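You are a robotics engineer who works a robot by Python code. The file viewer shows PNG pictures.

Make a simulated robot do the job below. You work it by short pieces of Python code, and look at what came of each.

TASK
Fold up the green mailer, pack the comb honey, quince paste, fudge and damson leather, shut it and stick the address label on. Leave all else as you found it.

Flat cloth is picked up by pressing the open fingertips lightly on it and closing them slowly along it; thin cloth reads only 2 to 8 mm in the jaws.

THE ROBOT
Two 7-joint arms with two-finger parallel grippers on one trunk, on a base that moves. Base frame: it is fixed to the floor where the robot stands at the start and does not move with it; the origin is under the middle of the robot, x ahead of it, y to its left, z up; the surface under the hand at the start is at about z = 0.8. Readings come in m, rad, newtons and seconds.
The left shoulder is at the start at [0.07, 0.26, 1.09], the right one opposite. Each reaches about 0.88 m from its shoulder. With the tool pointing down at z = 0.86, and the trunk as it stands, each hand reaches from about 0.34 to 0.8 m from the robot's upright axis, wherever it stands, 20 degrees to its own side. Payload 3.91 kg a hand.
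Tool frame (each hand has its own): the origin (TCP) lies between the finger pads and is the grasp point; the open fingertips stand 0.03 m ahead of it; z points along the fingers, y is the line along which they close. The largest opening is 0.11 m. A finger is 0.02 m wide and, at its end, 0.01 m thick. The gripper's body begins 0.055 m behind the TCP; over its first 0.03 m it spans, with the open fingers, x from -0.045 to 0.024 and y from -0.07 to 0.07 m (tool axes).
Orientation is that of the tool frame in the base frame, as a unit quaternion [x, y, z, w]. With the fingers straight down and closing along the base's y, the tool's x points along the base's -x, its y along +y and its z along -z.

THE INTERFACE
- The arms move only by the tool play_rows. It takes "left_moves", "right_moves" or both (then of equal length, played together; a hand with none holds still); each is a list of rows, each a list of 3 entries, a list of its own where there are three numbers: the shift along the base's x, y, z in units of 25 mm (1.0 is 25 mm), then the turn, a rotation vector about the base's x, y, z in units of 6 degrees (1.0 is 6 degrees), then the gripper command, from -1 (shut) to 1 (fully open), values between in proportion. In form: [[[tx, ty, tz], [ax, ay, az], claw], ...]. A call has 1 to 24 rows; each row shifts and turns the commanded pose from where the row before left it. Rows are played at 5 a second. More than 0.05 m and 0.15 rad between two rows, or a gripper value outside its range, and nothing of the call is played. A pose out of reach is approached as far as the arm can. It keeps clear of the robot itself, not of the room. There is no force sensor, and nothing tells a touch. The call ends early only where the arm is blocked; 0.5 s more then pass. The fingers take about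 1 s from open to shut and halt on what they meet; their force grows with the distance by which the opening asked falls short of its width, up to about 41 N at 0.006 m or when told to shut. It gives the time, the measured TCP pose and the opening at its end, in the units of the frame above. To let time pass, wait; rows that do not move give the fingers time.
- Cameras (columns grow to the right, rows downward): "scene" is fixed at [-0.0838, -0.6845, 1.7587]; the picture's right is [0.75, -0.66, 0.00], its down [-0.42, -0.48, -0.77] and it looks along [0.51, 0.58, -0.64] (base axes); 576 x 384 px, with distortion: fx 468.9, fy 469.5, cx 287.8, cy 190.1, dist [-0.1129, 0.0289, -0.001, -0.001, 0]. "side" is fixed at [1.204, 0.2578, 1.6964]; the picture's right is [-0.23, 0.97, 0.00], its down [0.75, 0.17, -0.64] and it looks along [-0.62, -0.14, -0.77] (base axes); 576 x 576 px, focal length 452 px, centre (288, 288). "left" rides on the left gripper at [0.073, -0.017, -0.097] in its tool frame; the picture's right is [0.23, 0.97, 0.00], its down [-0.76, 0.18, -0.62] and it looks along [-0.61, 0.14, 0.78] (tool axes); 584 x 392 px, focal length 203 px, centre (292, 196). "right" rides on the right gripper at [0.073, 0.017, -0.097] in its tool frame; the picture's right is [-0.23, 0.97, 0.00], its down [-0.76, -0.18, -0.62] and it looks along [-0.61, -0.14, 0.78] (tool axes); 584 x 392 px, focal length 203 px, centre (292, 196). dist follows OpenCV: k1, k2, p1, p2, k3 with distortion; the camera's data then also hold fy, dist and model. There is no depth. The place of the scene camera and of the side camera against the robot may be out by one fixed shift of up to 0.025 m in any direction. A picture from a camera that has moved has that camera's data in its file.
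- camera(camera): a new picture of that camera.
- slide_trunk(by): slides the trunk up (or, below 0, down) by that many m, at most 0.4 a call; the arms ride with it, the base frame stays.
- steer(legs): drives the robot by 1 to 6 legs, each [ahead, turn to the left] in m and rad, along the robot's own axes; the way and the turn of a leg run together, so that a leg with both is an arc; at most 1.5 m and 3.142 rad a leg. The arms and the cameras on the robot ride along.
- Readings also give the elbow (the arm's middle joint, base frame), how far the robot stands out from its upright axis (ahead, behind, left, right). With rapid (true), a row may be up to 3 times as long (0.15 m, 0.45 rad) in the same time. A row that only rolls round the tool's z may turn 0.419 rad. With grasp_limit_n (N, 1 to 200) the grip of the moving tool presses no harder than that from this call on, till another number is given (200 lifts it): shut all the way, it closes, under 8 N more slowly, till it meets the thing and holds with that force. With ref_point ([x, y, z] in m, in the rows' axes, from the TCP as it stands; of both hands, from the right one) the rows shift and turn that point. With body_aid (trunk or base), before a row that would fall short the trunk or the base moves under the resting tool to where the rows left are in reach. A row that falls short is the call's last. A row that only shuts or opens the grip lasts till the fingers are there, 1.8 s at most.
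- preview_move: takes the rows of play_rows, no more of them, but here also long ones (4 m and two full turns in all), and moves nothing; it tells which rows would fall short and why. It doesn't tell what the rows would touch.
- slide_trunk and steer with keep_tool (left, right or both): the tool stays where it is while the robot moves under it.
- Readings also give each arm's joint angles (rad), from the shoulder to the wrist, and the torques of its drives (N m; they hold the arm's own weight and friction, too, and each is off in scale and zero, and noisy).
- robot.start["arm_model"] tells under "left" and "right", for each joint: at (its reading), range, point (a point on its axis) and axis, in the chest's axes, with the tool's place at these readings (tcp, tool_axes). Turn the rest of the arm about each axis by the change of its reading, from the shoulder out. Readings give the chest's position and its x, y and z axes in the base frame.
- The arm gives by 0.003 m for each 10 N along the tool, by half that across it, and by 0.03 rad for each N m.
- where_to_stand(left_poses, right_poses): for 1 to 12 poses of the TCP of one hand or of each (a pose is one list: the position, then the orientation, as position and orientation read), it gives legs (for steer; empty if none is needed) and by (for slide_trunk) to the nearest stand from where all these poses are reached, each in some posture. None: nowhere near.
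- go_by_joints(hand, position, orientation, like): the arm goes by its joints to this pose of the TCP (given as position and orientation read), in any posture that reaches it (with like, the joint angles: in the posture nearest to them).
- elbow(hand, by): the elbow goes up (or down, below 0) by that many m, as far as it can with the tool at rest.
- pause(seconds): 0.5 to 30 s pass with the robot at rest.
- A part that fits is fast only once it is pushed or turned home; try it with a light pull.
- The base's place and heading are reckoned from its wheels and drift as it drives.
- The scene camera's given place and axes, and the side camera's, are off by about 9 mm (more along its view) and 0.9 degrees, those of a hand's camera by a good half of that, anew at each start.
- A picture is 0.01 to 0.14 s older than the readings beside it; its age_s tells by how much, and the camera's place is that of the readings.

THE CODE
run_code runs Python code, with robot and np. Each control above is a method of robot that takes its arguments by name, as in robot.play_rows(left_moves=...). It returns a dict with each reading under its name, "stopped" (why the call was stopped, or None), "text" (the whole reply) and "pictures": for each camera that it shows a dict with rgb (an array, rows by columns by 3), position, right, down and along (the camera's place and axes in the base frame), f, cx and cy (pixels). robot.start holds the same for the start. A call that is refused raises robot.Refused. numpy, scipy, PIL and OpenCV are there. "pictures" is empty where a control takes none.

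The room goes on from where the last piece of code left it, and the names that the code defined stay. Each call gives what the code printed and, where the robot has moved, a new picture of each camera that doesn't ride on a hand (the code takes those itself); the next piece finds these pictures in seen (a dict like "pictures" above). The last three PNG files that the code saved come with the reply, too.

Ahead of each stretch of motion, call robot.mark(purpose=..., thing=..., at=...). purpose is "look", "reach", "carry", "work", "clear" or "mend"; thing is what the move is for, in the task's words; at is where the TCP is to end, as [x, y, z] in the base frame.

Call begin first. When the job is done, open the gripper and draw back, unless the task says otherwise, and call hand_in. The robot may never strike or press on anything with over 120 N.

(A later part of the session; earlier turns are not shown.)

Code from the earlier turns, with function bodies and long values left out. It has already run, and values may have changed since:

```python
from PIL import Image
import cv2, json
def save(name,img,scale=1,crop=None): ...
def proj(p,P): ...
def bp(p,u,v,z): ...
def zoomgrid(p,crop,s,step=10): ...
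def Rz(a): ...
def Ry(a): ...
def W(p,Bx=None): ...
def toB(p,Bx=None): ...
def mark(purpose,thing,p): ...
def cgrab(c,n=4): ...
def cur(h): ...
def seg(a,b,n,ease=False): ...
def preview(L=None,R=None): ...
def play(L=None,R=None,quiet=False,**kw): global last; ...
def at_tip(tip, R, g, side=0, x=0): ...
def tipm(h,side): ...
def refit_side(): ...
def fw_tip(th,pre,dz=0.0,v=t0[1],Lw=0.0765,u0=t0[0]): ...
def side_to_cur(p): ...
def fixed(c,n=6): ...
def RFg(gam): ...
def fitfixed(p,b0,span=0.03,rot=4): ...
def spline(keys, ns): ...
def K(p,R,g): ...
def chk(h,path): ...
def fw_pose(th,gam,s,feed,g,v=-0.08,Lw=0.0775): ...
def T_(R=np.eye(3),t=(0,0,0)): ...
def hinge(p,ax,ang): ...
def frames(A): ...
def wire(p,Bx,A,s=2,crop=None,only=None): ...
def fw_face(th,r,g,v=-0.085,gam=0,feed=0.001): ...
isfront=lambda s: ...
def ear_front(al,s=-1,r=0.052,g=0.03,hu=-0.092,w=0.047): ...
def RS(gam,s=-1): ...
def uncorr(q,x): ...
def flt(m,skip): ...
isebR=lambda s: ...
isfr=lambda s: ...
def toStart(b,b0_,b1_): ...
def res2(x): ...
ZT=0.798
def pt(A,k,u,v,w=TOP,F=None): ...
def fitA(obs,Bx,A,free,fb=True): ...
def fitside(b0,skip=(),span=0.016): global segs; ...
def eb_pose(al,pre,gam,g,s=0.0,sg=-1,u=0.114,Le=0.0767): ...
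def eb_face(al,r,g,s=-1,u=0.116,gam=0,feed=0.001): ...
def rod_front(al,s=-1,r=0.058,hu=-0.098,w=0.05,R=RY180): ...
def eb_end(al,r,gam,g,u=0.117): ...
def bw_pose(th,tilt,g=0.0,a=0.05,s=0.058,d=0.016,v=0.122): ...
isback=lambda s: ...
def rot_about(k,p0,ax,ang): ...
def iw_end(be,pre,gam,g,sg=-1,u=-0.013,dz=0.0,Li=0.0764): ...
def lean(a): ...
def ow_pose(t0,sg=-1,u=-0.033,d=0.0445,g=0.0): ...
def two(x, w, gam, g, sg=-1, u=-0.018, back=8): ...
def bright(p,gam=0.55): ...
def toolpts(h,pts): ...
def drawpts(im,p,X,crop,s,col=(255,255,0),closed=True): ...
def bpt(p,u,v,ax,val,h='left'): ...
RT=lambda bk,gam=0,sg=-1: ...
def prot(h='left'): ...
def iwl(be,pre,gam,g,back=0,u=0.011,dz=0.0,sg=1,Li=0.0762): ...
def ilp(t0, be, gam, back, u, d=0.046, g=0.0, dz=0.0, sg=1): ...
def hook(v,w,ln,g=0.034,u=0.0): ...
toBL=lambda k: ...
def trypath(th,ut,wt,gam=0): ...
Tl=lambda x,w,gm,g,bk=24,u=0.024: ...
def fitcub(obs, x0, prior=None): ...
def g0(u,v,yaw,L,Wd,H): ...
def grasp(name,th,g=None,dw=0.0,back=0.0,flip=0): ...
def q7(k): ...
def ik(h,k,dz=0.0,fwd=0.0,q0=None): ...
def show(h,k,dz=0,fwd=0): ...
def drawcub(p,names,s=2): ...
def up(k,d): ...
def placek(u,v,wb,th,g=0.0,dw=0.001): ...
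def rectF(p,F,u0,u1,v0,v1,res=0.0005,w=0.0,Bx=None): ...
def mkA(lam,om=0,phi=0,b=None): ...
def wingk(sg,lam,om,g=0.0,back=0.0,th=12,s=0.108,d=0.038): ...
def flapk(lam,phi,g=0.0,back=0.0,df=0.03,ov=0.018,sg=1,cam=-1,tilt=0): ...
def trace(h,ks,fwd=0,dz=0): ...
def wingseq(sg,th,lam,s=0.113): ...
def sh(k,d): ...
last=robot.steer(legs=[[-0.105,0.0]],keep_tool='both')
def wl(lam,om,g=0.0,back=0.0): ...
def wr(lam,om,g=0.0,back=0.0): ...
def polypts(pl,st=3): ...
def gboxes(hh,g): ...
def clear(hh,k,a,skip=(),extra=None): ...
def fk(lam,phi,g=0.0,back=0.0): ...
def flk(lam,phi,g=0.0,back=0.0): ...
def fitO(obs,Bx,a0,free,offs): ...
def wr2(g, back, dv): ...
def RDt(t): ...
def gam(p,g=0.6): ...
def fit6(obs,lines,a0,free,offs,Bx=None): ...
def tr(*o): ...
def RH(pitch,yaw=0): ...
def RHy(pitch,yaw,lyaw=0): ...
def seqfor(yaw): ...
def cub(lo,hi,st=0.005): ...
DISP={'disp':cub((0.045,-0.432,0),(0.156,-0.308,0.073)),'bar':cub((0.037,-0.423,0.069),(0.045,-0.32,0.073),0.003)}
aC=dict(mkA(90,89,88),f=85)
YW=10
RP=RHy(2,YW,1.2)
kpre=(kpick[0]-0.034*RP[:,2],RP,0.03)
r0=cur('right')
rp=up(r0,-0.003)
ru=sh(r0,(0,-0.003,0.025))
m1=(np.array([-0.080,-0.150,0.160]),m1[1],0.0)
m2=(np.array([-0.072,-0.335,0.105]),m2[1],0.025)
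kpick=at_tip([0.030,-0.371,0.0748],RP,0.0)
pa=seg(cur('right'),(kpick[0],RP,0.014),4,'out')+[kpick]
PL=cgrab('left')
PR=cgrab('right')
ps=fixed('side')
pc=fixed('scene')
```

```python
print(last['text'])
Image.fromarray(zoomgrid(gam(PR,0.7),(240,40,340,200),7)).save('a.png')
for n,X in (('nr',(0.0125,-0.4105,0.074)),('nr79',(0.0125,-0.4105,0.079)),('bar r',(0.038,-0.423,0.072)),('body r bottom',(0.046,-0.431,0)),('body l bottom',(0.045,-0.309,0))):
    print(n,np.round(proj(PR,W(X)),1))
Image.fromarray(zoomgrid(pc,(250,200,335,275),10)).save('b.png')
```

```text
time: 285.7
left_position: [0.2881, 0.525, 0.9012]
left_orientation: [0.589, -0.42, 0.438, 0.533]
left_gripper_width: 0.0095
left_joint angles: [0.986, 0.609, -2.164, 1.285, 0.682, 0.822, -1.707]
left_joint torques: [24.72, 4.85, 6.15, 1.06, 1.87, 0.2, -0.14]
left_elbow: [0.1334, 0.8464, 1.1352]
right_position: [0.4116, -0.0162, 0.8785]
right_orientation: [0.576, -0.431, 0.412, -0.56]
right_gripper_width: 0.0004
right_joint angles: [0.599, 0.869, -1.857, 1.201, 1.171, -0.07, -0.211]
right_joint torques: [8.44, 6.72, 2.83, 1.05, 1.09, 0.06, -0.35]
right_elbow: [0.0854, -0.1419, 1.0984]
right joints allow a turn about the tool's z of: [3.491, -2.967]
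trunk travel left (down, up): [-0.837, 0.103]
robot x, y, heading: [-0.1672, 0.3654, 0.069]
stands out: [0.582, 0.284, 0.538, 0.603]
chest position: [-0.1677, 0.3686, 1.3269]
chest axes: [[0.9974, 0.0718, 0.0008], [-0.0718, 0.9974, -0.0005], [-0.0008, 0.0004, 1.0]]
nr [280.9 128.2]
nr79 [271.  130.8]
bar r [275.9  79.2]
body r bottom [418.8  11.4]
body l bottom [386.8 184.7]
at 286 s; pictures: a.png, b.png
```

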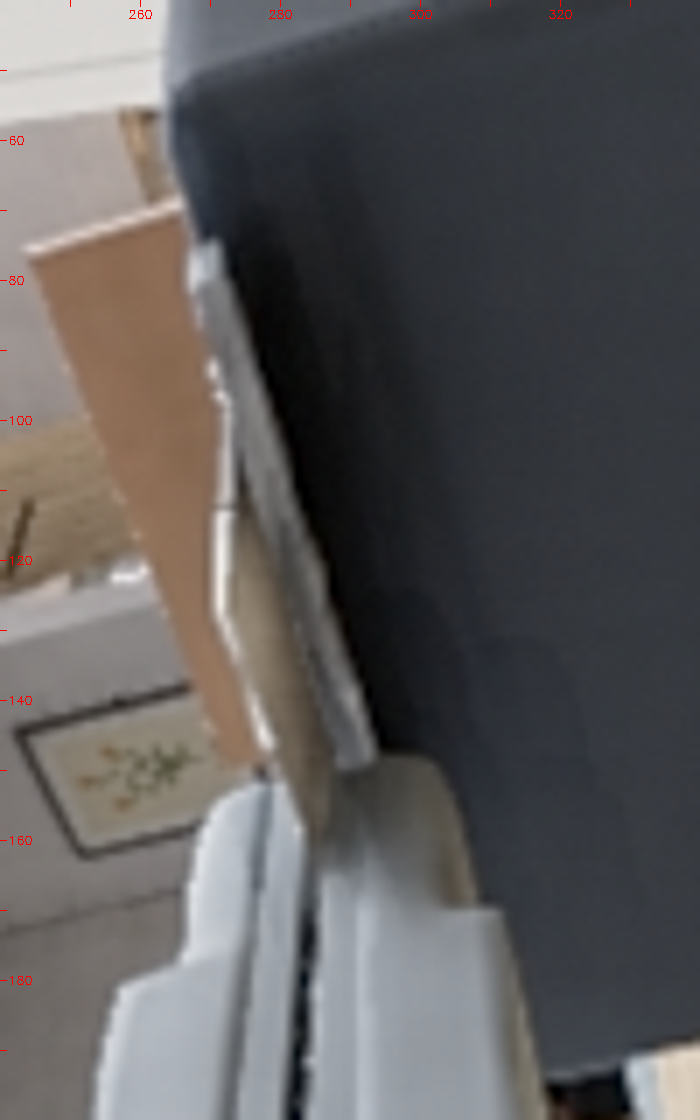

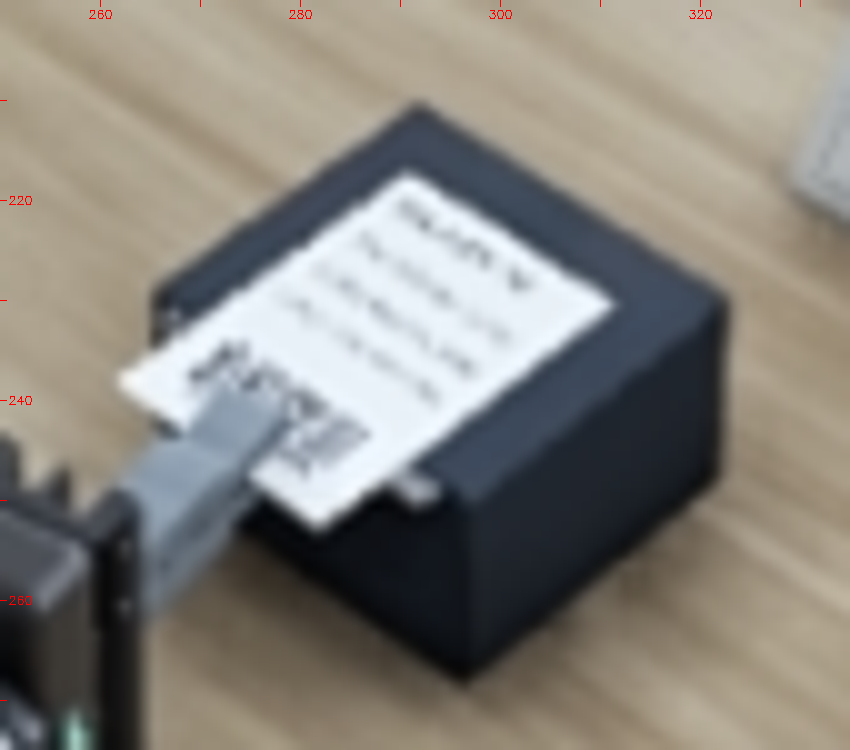

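```python
def peel(L,th=32): return np.array([0.030+L*(1-np.cos(np.radians(th))),-0.371+L*0.003,0.0748+L*np.sin(np.radians(th))])
pa=[at_tip(peel(L),RHy(p,YW,1.2),0.0) for L,p in ((0.012,5),(0.022,9),(0.033,13),(0.044,16),(0.054,18),(0.062,19))]
print([clear('right',k,aC,extra=DISP)[0] for k in pa])
mark('carry','address label',pa[-1][0])
play(None,pa)
print(tipm('right',0)*1e3)
PL=cgrab('left'); PR=cgrab('right'); ps=fixed('side'); pc=fixed('scene')
Image.fromarray(zoomgrid(gam(PL,0.7),(190,0,320,90),8)).save('a.png'); save('b.png',gam(PR,0.7),2); Image.fromarray(zoomgrid(pc,(240,195,335,275),10)).save('c.png')
```

```text
[(2.4, 'bar', 'f+'), (3.2, 'bar', 'f+'), (7.9, 'bar', 'f+'), (13.6, 'bar', 'f+'), (18.9, 'bar', 'f+'), (23.2, 'bar', 'f+')]
left pos [-76.9 172.  102.9] err [-0.2  0.2  0.2] rot err [ 0.77 -0.51 -0.71] g 9.5/10.0 [ 0.99  0.61 -2.17  1.29  0.68  0.82 -1.71]
right pos [   8.  -377.7  119.7] err [-1.7 -0.7  1.8] rot err [-0.02  0.64  0.05] g 0.3/0.0 [ 0.89  1.1  -1.94  1.63  0.72 -0.28 -0.21]
[  37.5709 -371.4568  109.1062]
at 287 s; pictures: scene, side, a.png, b.png, c.png
```

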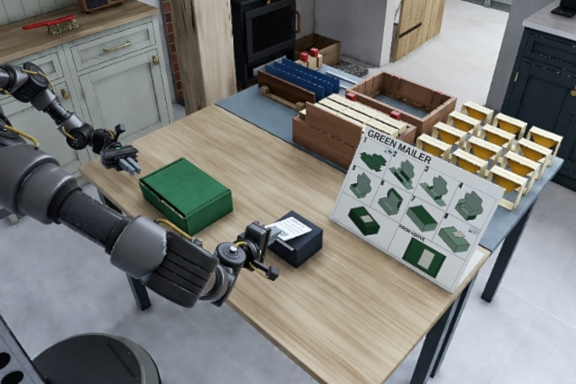

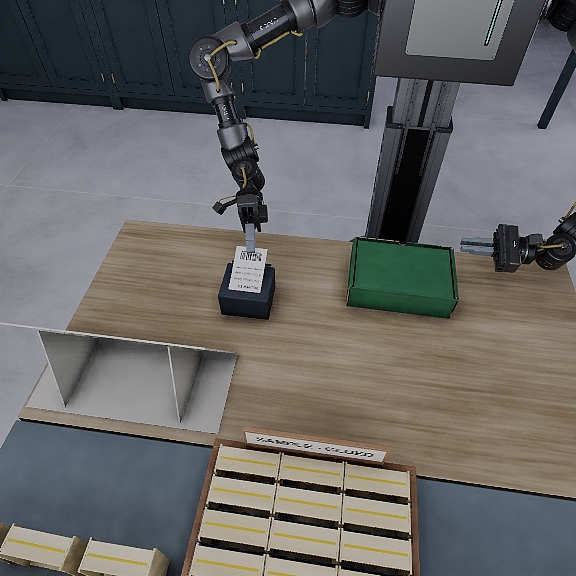

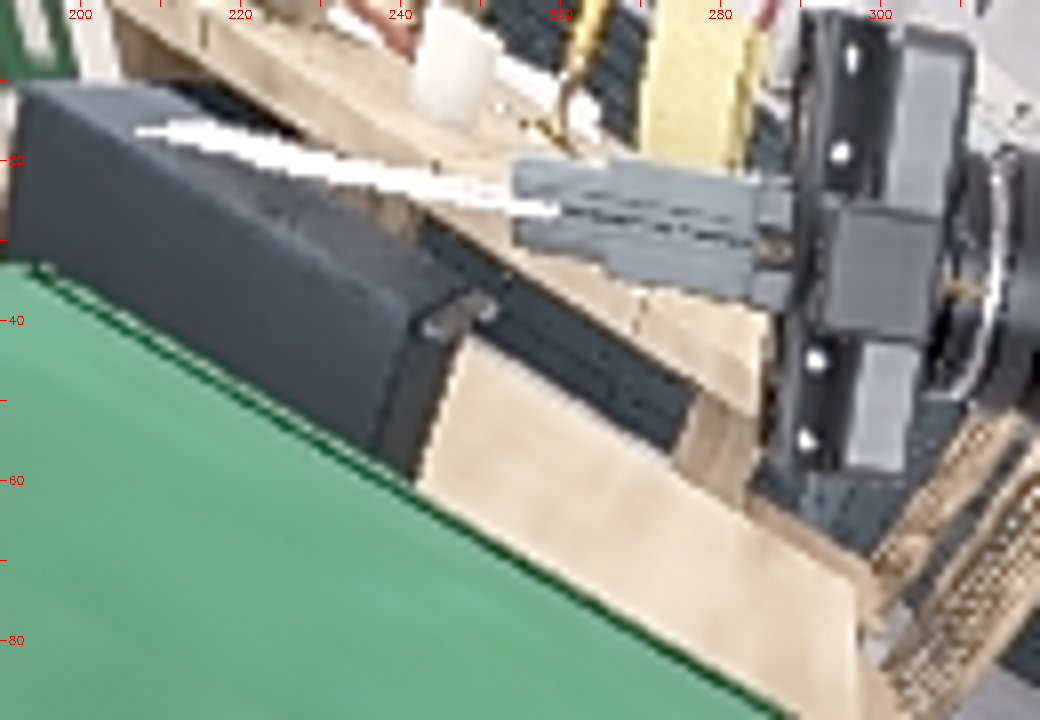

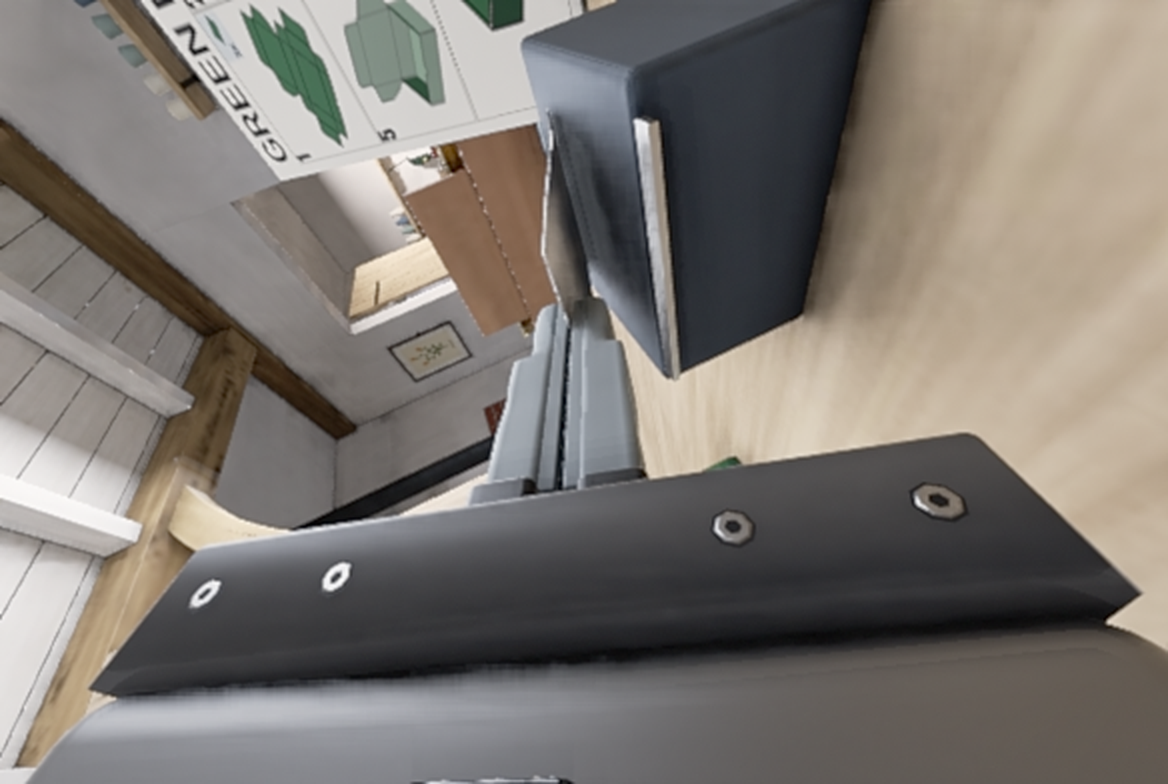

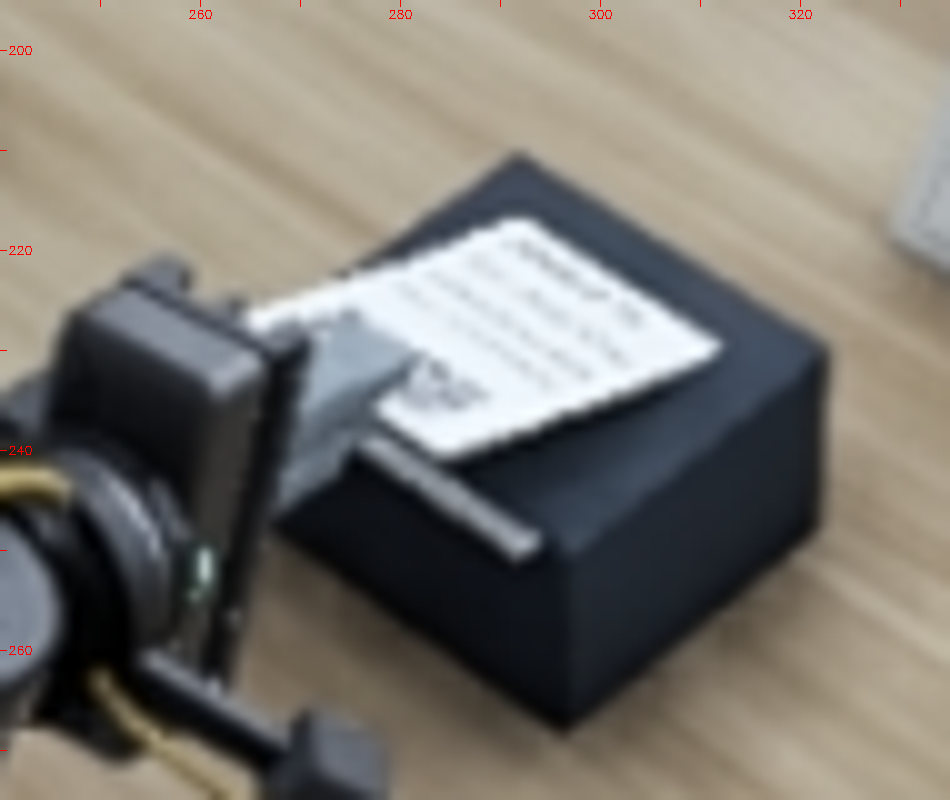

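```python
Hh=cv2.getPerspectiveTransform(np.float32([(525,703),(725,820),(663,950),(465,830)]),np.float32([(82.5,126.5),(82.5,-126.5),(-82.5,-126.5),(-82.5,126.5)]))
q=cv2.perspectiveTransform(np.float32([[(600,772),(660,806),(617,899),(556,863)]]),Hh)[0]; print(np.round(q,1),q.mean(0))
# box pose now
obs=[(PL,'base',81.5,126.5,64,161,0),(PL,'oL',81.5,203,36,61.5,0),(PL,'lid',157.5,-113,193,33.5,0),
     (pc,'base',-82.5,-126.5,190.5,237,0),(pc,'base',82.5,-126.5,233,211,0),(pc,'oR',81.5,-203,231.5,191.5,0),(pc,'oR',-81.5,-203,187,217,0),(pc,'b',157.5,122,183,157,0),(pc,'base',-82.5,126.5,144.5,198,0),
     (ps,'base',82.5,-126.5,347,305.7,0.0),(ps,'base',82.5,126.5,449.5,318.2,0.0),(ps,'oR',81.5,-203,348.3,285.5,0.0),(ps,'oL',81.5,203,458.7,298,0.0),(ps,'oL',-81.5,203,454,248.7,0.0),(ps,'oR',-81.5,-203,353.3,238.3,0.0)]
T,a6=fit6(obs,[(PL,'oL',(81,203),(-50,203),0,[(264,163.5)])],dict(aC),['b','oR'],[pc,ps])
RB=np.column_stack([(1,0,0),(0,-1,0),(0,0,-1)]).astype(float)   # down, camera to the back
lh=at_tip([0.045,-0.019,0.150],Ry(-8)@RB,0.034)
l0=cur('left'); lm=seg(l0,lh,3)[0]; lm=(np.array([-0.055,0.165,0.175]),lm[1],0.015)
pl=spline([l0,lm,lh],[6,11])
r0=cur('right'); rh=at_tip([-0.040,-0.019,0.122],RHy(10,YW),0.0)
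r1=at_tip([0.030,-0.350,0.135],RHy(14,YW,1.0),0.0); r2=at_tip([-0.02,-0.19,0.142],RHy(11,YW,0.5),0.0)
pr=spline([r0,r1,r2,rh],[3,6,8])
print(chk('left',pl),chk('right',pr)); print([clear('left',k,aC)[0][0] for k in pl]); print([clear('right',k,aC,extra=DISP)[0][0] for k in pr])
trace('left',[(i,k) for i,k in enumerate(pl) if i%4==0]+[('press',up(lh,-0.07))])
preview(pl+[up(lh,-0.07)],pr+[at_tip([-0.040,-0.019,0.098],RHy(10,YW),0.0)])
```

```text
[[ 57.2  18.3]
 [ 58.5 -56.9]
 [-59.5 -58.1]
 [-60.3  19.1]] [ -1.0171 -19.4079]
[ 1.7 -1.7  3.7] [ 0.11 -0.03 -0.36] {'b': 89.9, 'oR': 89.1} [[-1.1, 0.2], [1.2, 0.3]]
[-1.1  0.8  0.9 -0.2 -0.6  1.  -0.1  0.5  0.7 -0.8 -0.1 -0.7  0.1  0.6  0.2  0.6 -0.6 -0.2 -1.8  0.6  0.6  1.2  0.2 -0.5  0.7  0.5  0.3 -0.5 -0.1 -1.2  0.3]
(np.float64(0.02877245767834587), np.float64(6.451486001875751)) (np.float64(0.033673407764605506), np.float64(1.6679986215018077))
[27.4, 39.7, 51.4, 61.0, 67.4, 69.5, 68.6, 66.8, 64.7, 62.9, 62.5, 62.8, 63.3, 64.1, 65.4, 67.1, 69.1]
[34.7, 44.9, 50.9, 54.0, 58.3, 70.6, 90.3, 92.7, 71.4, 55.4, 46.2, 43.9, 41.6, 40.4, 37.0, 33.1, 28.7]
   0 [ 0.76  0.75 -1.52  1.49 -0.08  0.71 -2.08] e0.0/0.0 m0.92
   4 [ 0.69  0.83 -1.16  1.86 -0.44  0.1  -1.83] e0.0/0.0 m0.66
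   8 [ 0.92  0.72 -1.26  1.96 -0.71 -0.38 -1.31] e0.0/0.0 m0.55
   12 [ 1.42  0.32 -1.74  1.75 -0.96 -0.41 -0.51] e0.0/0.0 m0.51
   16 [ 1.57 -0.3  -2.    0.91 -1.18  0.12 -0.29] e0.1/0.0 m0.10
   press [ 1.35 -0.34 -1.87  0.65 -1.2  -0.07 -0.53] e0.1/0.1 m0.06
preview: every row is in reach
at 287 s; pictures: scene, side
```

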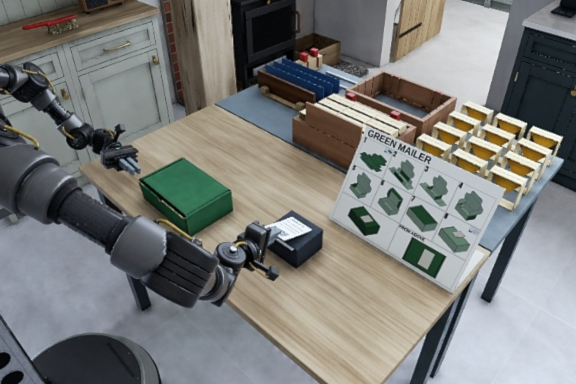

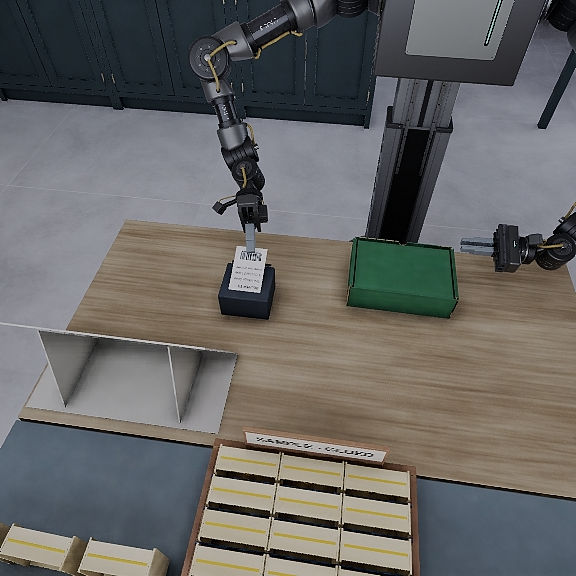

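```python
lh=at_tip([0.040,0.060,0.135],Ry(-14)@RB,0.034)
lm=seg(l0,lh,3)[0]; lm=(np.array([-0.055,0.170,0.165]),lm[1],0.015)
pl=spline([l0,lm,lh],[6,11])
rh=at_tip([-0.039,-0.020,0.128],RHy(8,YW,-0.3),0.0)
r1=at_tip([0.028,-0.352,0.138],RHy(14,YW,1.0),0.0); r2=at_tip([-0.02,-0.19,0.148],RHy(9,YW,0.5),0.0)
pr=spline([r0,r1,r2,rh],[3,6,8])
print(chk('left',pl),min(clear('left',k,aC)[0][0] for k in pl))
if preview(pl,pr):
    mark('carry','address label',rh[0])
    play(pl,pr)
    print(tipm('right',0)*1e3)
    PL=cgrab('left'); PR=cgrab('right'); ps=fixed('side'); pc=fixed('scene')
    save('a.png',PL,2); save('b.png',gam(PR,0.7),2); Image.fromarray(zoomgrid(ps,(335,205,475,325),8)).save('c.png')
```

```text
(np.float64(0.019108364939750273), np.float64(6.286371259723911)) 26.0
preview: every row is in reach
left pos [ 31.3  60.1 166.7] err [-1.   0.1  0.7] rot err [-0.25  0.69 -0.91] g 34.6/34.0 [ 1.61 -0.06 -2.07  1.35 -1.06 -0.08 -0.13]
right pos [-71.5 -27.1 134.7] err [-1.2 -1.7  2.3] rot err [0.32 0.74 0.47] g 0.4/0.0 [ 0.29  0.34 -1.45  1.83  1.2  -0.45 -1.38]
[-40.3231 -21.4662 129.9421]
at 291 s; pictures: scene, side, a.png, b.png, c.png
```

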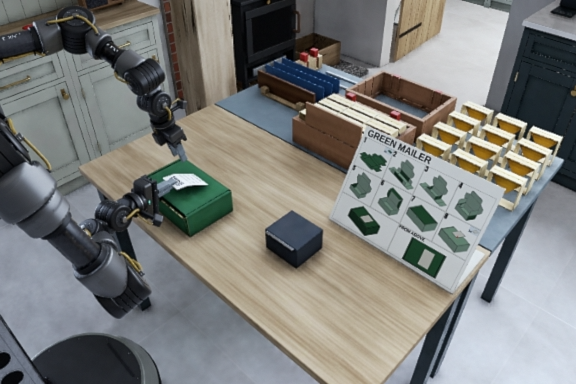

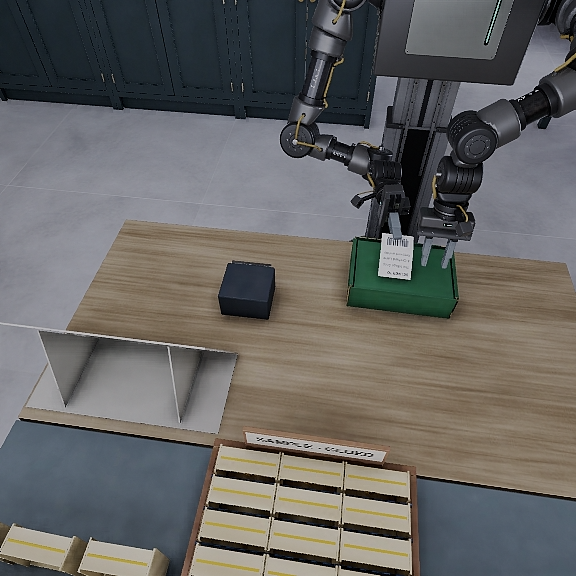

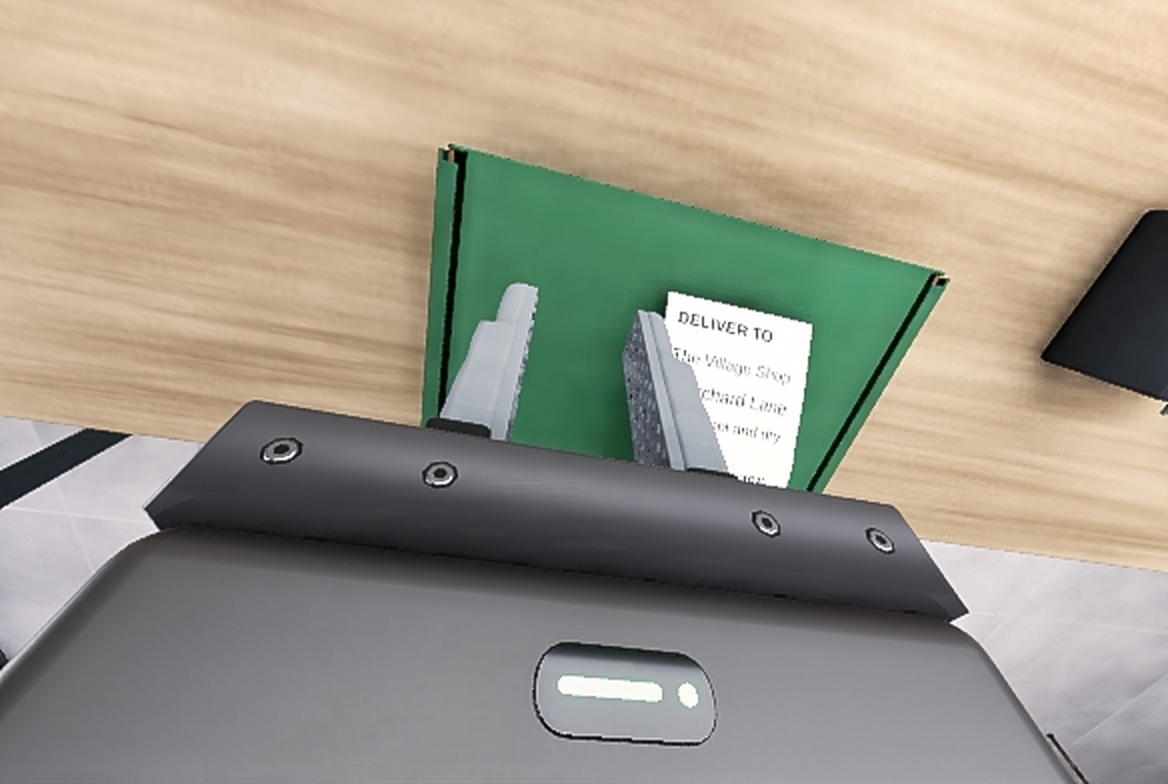

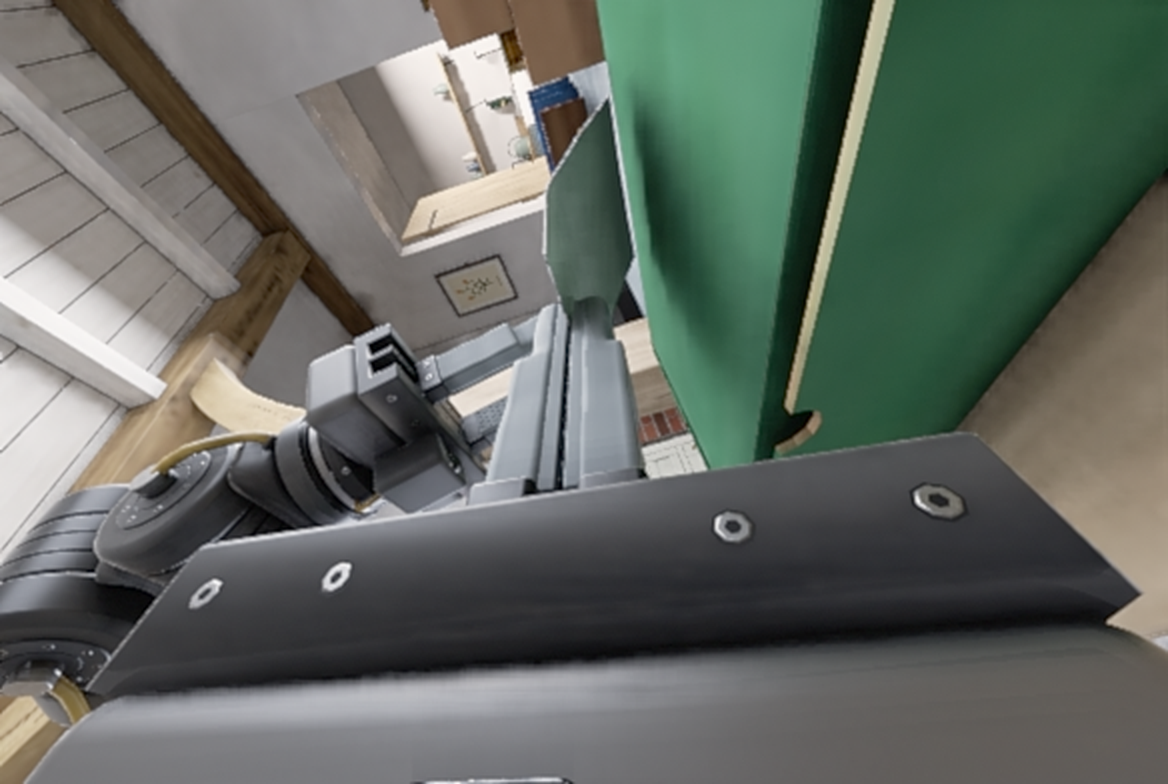

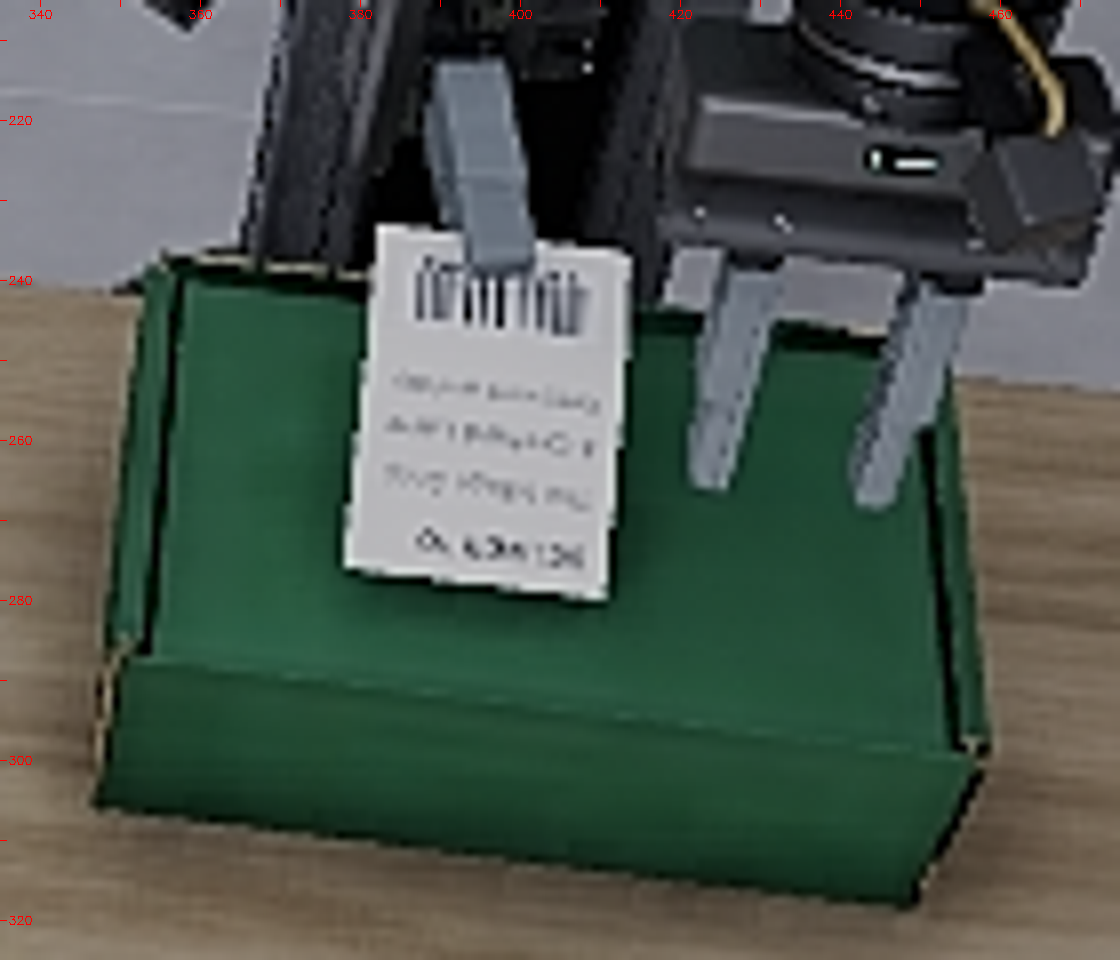

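```python
Image.fromarray(zoomgrid(pc,(135,150,240,245),10)).save('a.png')
for n,o in (('fl',[(ps,411,280),(PL,334.5,146),(PR,317,127.5)]),('fr',[(ps,378,276),(PL,406,161.5),(PR,304,50)]),('nr',[(ps,382,233),(PR,272.5,128)]),
            ('bL',[(ps,458.7,298),(PL,219.5,74)]),('bR',[(ps,348.3,285.5),(PL,474.5,140)])):
    X,e=tr(*o); print(n,np.round(X*1e3,1),e)
for p,nm,pts in ((PL,'PL',[('oL',219.5,74),('oR',474.5,140),('lidBL',234,75.5),('lidBR',464,134.5),('lid R edge',402,243),('lid L edge',220,208)]),(ps,'ps',[('oL',458.7,298),('oR',348.3,285.5),('oLf',454,248.7),('oRf',353.3,238.3),('lidFR',358,239.7),('lidBR',354,287),('lidBL',453.5,298.5)])):
    for n,u,v in pts: print(nm,n,np.round(toB(bp(p,u,v,ZT+0.082))*1e3,1))
for w in (0.09,0.095):
    print(w,[np.round(toB(bp(p,u,v,ZT+w))*1e3,1) for p,u,v in ((ps,411,280),(ps,378,276),(PL,334.5,146),(PL,406,161.5))])
print([np.round(toB(bp(ps,u,v,ZT+0.132))*1e3,1) for u,v in ((414.2,236.3),(382,233))])
```

```text
fl [51.3 16.2 89.8] [[-0.4, 0.2], [0.3, -0.3], [-0.1, 1.2]]
fr [ 50.5 -59.2  90. ] [[0.3, 0.2], [0.4, 0.7], [0.1, -0.6]]
nr [-55.8 -59.1 131. ] [[0.1, -0.1], [0.2, -0.6]]
bL [ 86.4 124.7  86.8] [[0.0, 0.0], [0.0, 0.0]]
bR [  83.6 -126.4   80.5] [[0.3, 0.6], [0.8, 1.3]]
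PL oL [ 86.6 126.   82. ]
PL oR [  84.5 -123.3   82. ]
PL lidBL [ 88.1 114.3  82. ]
PL lidBR [  87.  -109.3   82. ]
PL lid R edge [ -49.1 -107.8   82. ]
PL lid L edge [-40.2 117.1  82. ]
ps oL [ 82.3 126.3  82. ]
ps oR [  83.1 -127.3   82. ]
ps oLf [-78.6 128.1  82. ]
ps oRf [ -77.9 -125.5   82. ]
ps lidFR [ -74.6 -113.3   82. ]
ps lidBR [  85.7 -113.8   82. ]
ps lidBL [ 85.6 114.4  82. ]
0.09 [array([50.7, 17.1, 90. ]), array([ 49.8, -60. ,  90. ]), array([51. , 16.4, 90. ]), array([ 51.1, -58.4,  90. ])]
0.095 [array([55.2, 16. , 95. ]), array([ 54.4, -60.6,  95. ]), array([51.8, 17.9, 95. ]), array([ 51.8, -54.9,  95. ])]
[array([-54.6,  18.1, 132. ]), array([-54.5, -59.4, 132. ])]
at 291 s; pictures: a.png
```

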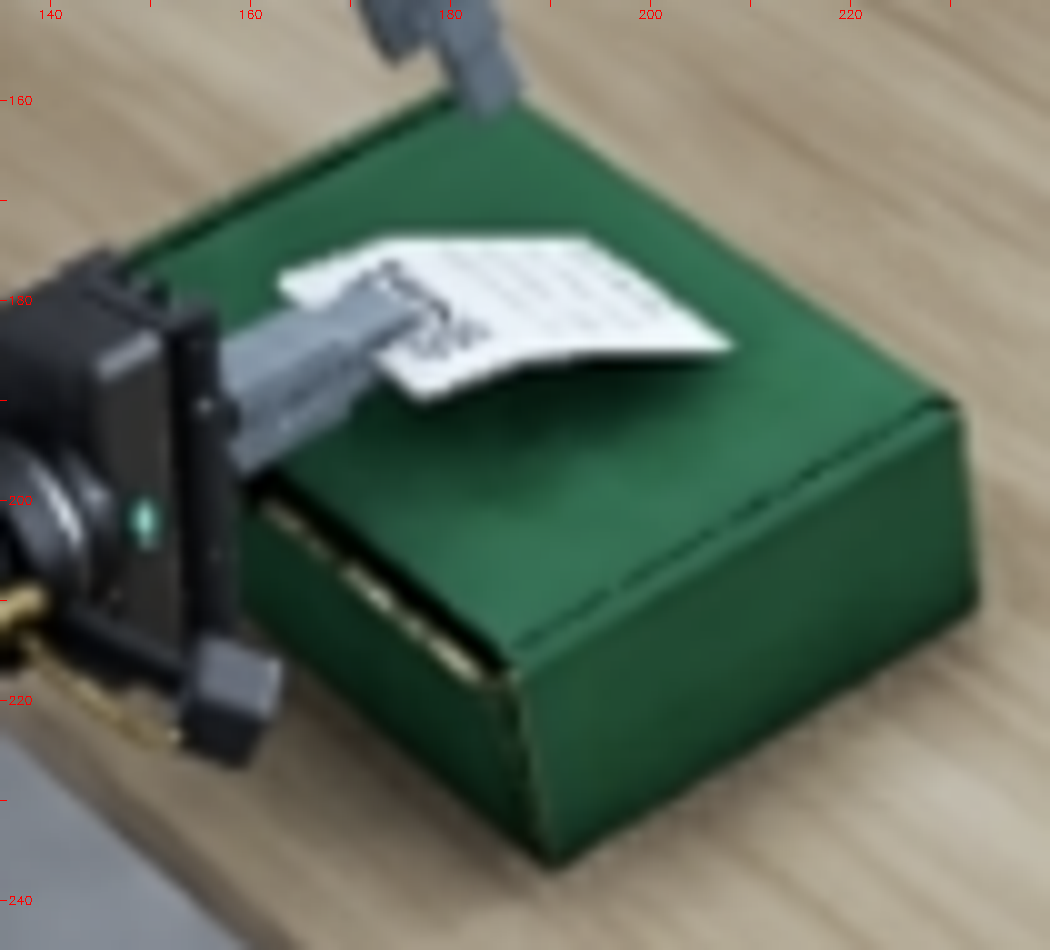

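```python
r0=cur('right')
ks=[at_tip([-0.0325,-0.018,0.1225],RHy(8.5,YW,-0.5),0.0),at_tip([-0.0338,-0.018,0.111],RHy(9.3,YW,-0.5),0.0),at_tip([-0.0372,-0.018,0.0978],RHy(10,YW,-0.5),0.0)]
pr=spline([r0]+ks,[3,2,4])
RLp=Rz(-0.5)@Ry(-12)@RB
lh2=at_tip([0.050,-0.0195,0.102],RLp,0.034); lm=at_tip([0.047,0.0,0.124],RLp,0.034)
pl=spline([cur('left'),lm,lh2],[5,4])
print([clear('right',k,aC)[0] for k in pr[-2:]])
if preview(pl,pr):
    mark('carry','address label',pr[-1][0])
    play(pl,pr)
    print(tipm('right',0)*1e3,tipm('left',0)*1e3)
    PL=cgrab('left'); PR=cgrab('right'); ps=fixed('side'); pc=fixed('scene')
    save('a.png',PL,2); save('b.png',gam(PR,0.7),2); Image.fromarray(zoomgrid(pc,(135,150,240,245),10)).save('c.png')
```

```text
[(6.8, 'lid', 'F+'), (4.7, 'lid', 'F+')]
preview: every row is in reach
left pos [ 42.1 -19.8 132.7] err [-1.2 -0.3 -0.6] rot err [-0.47  0.77 -0.78] g 34.6/34.0 [ 1.5  -0.31 -2.12  0.91 -1.04  0.07 -0.26]
right pos [-69.3 -24.8 105.4] err [-1.1 -1.5  2.1] rot err [0.15 0.74 0.29] g 0.4/0.0 [ 0.28  0.33 -1.44  1.74  1.16 -0.44 -1.3 ]
[-38.3608 -19.3607  99.5386] [ 48.3557 -20.1742 101.3143]
at 294 s; pictures: scene, side, a.png, b.png, c.png
```

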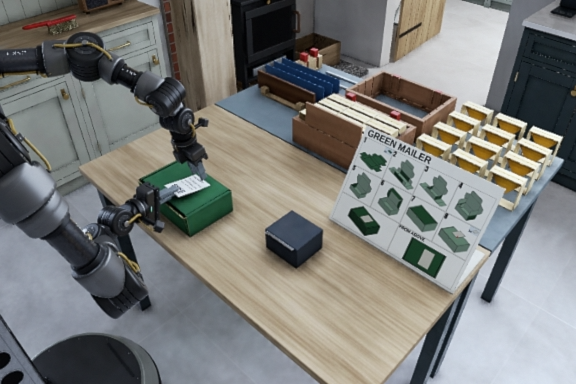

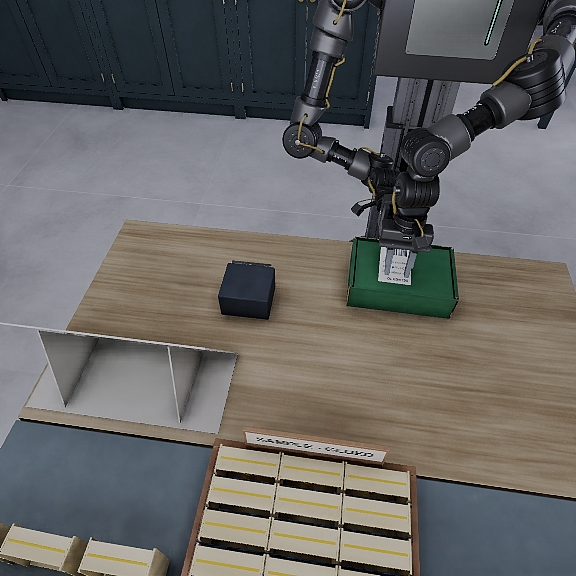

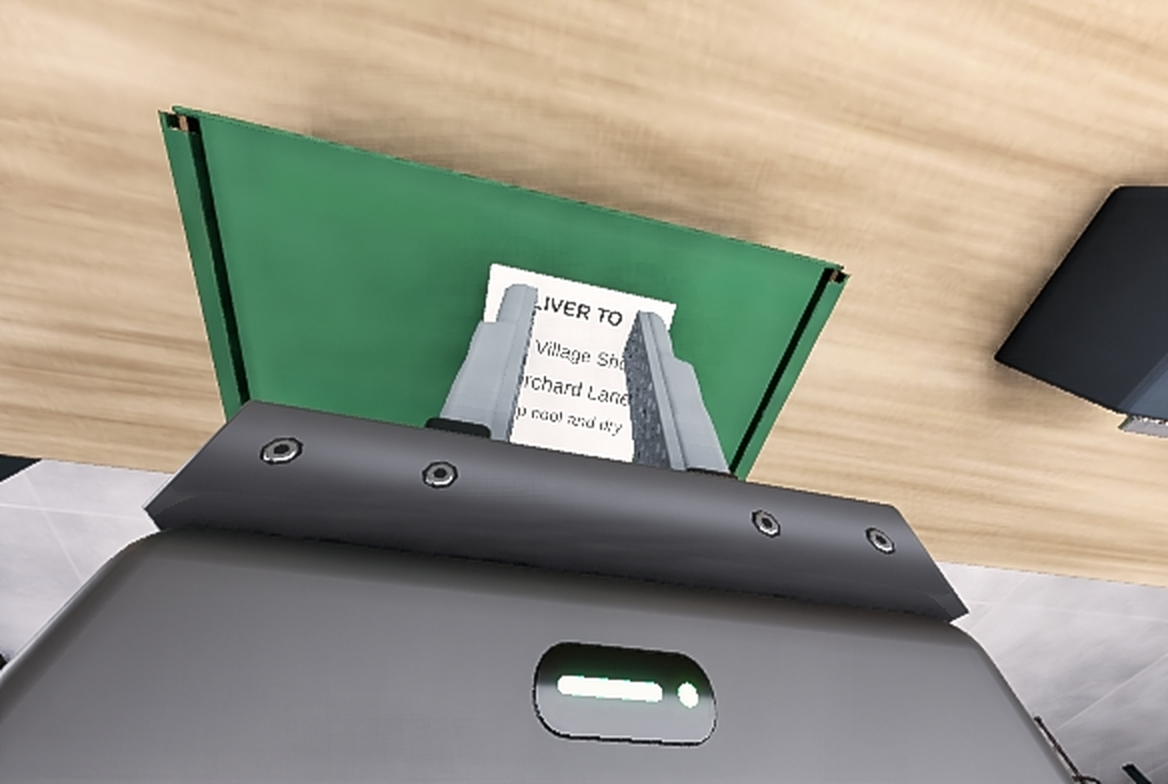

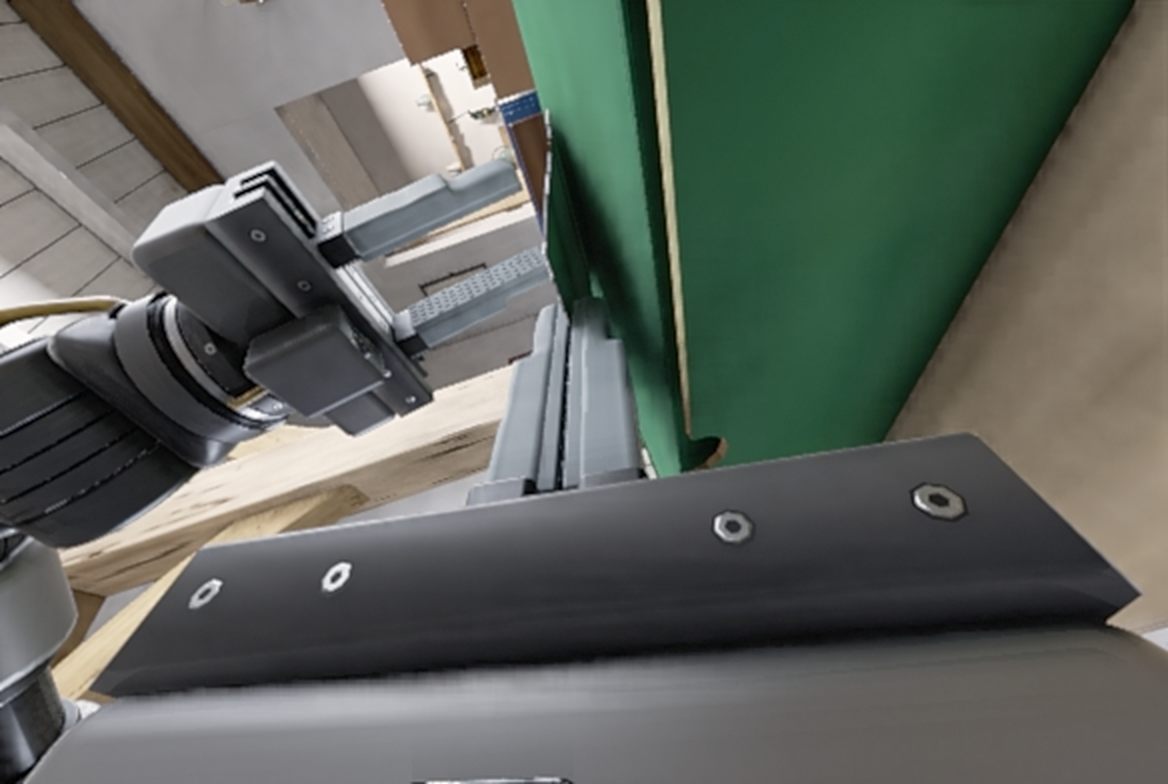

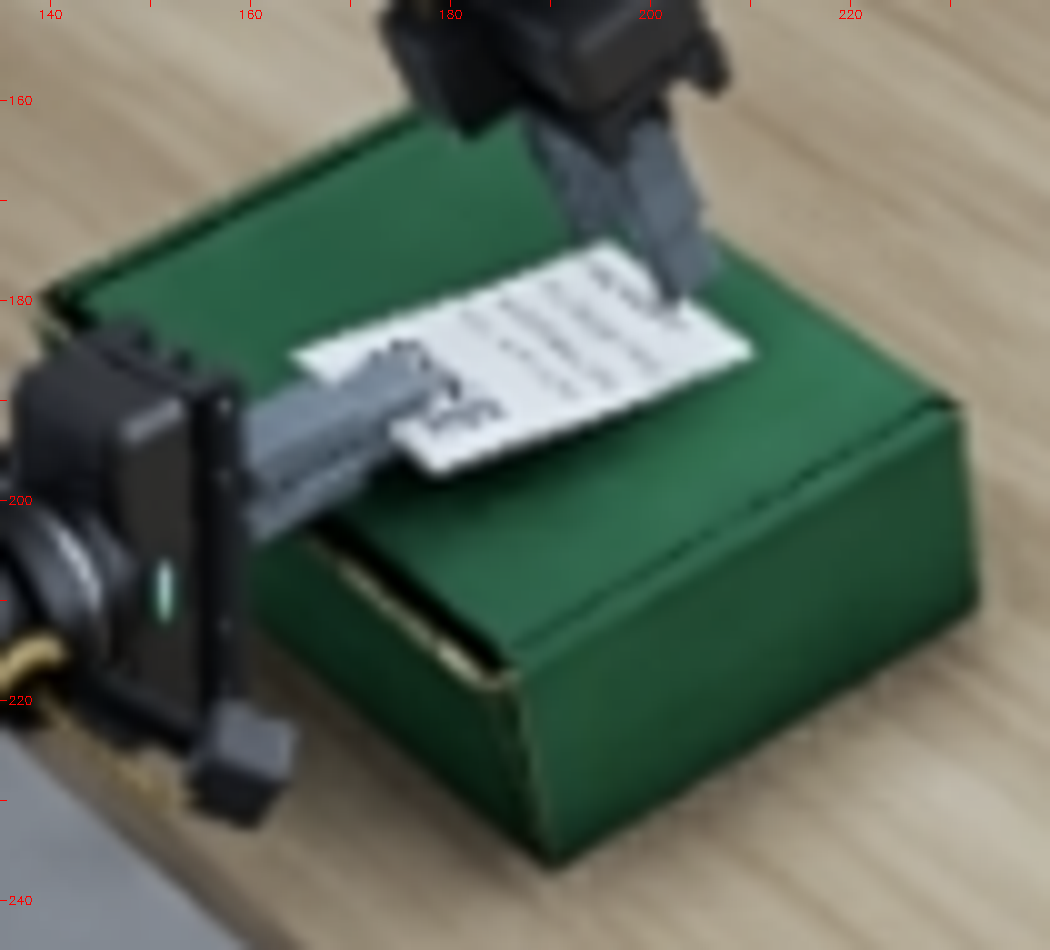

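```python
for w in (0.082,0.085):
    P={n:toB(bp(PL,u,v,ZT+w))*1e3 for n,u,v in (('oL',80,56),('oR',424,138),('bL',87.5,53),('bR',422.5,133.5),('Ledge',113.5,208),('Redge',372.5,239.5),('fl',246,132),('fr',338,152))}
    print(w,{k:np.round(v[:2],1).tolist() for k,v in P.items()})
    print('centre v',(P['oL'][1]+P['oR'][1])/2,'label v',(P['fl'][1]+P['fr'][1])/2,'back gap',(P['oL'][0]+P['oR'][0])/2-(P['fl'][0]+P['fr'][0])/2,
          'yaw box',np.degrees(np.arctan2(P['oR'][0]-P['oL'][0],P['oL'][1]-P['oR'][1])),'label',np.degrees(np.arctan2(P['fr'][0]-P['fl'][0],P['fl'][1]-P['fr'][1])))
```

```text
0.082 {'oL': [86.4, 121.6], 'oR': [83.8, -125.0], 'bL': [89.0, 116.8], 'bR': [86.8, -122.0], 'Ledge': [-27.4, 121.8], 'Redge': [-22.2, -124.0], 'fl': [60.4, 14.9], 'fr': [59.3, -59.6]}
centre v -1.7332193217874234 label v -22.326058797565324 back gap 25.26217564689388 yaw box -0.605550891153456 label -0.8705643148222812
0.085 {'oL': [86.5, 119.2], 'oR': [84.0, -122.8], 'bL': [89.1, 114.5], 'bR': [86.9, -119.8], 'Ledge': [-25.2, 119.4], 'Redge': [-20.0, -121.8], 'fl': [61.0, 14.6], 'fr': [59.9, -58.6]}
centre v -1.8038330783308751 label v -22.01315925163645 back gap 24.791702382564715 yaw box -0.6055508911534656 label -0.8705643148222939
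at 294 s; pictures: none, as the robot has not moved
```

```python
lp=at_tip([0.050,-0.021,0.0780],RLp,0.034)
pl=seg(cur('left'),lp,5,'out')+[lp]
mark('work','address label',lp[0])
play(pl,None)
print(tipm('left',1)*1e3,tipm('left',-1)*1e3)
PL=cgrab('left'); PR=cgrab('right'); pc=fixed('scene')
save('a.png',PL,2); save('b.png',gam(PR,0.7),3,(200,0,400,240)); Image.fromarray(zoomgrid(pc,(135,150,240,245),10)).save('c.png')
```

```text
left pos [ 43.2 -20.9 114.9] err [-0.1  0.1  5.6] rot err [-0.25  0.65 -0.76] g 34.6/34.0 [ 1.45 -0.34 -2.15  0.83 -1.02  0.08 -0.29]
right pos [-69.3 -24.6 105.5] err [-1.  -1.3  2.2] rot err [0.15 0.74 0.29] g 0.4/0.0 [ 0.28  0.32 -1.44  1.74  1.16 -0.44 -1.3 ]
[ 49.1532 -38.4475  83.6053] [49.9121 -3.8562 83.4482]
at 295 s; pictures: scene, side, a.png, b.png, c.png
```

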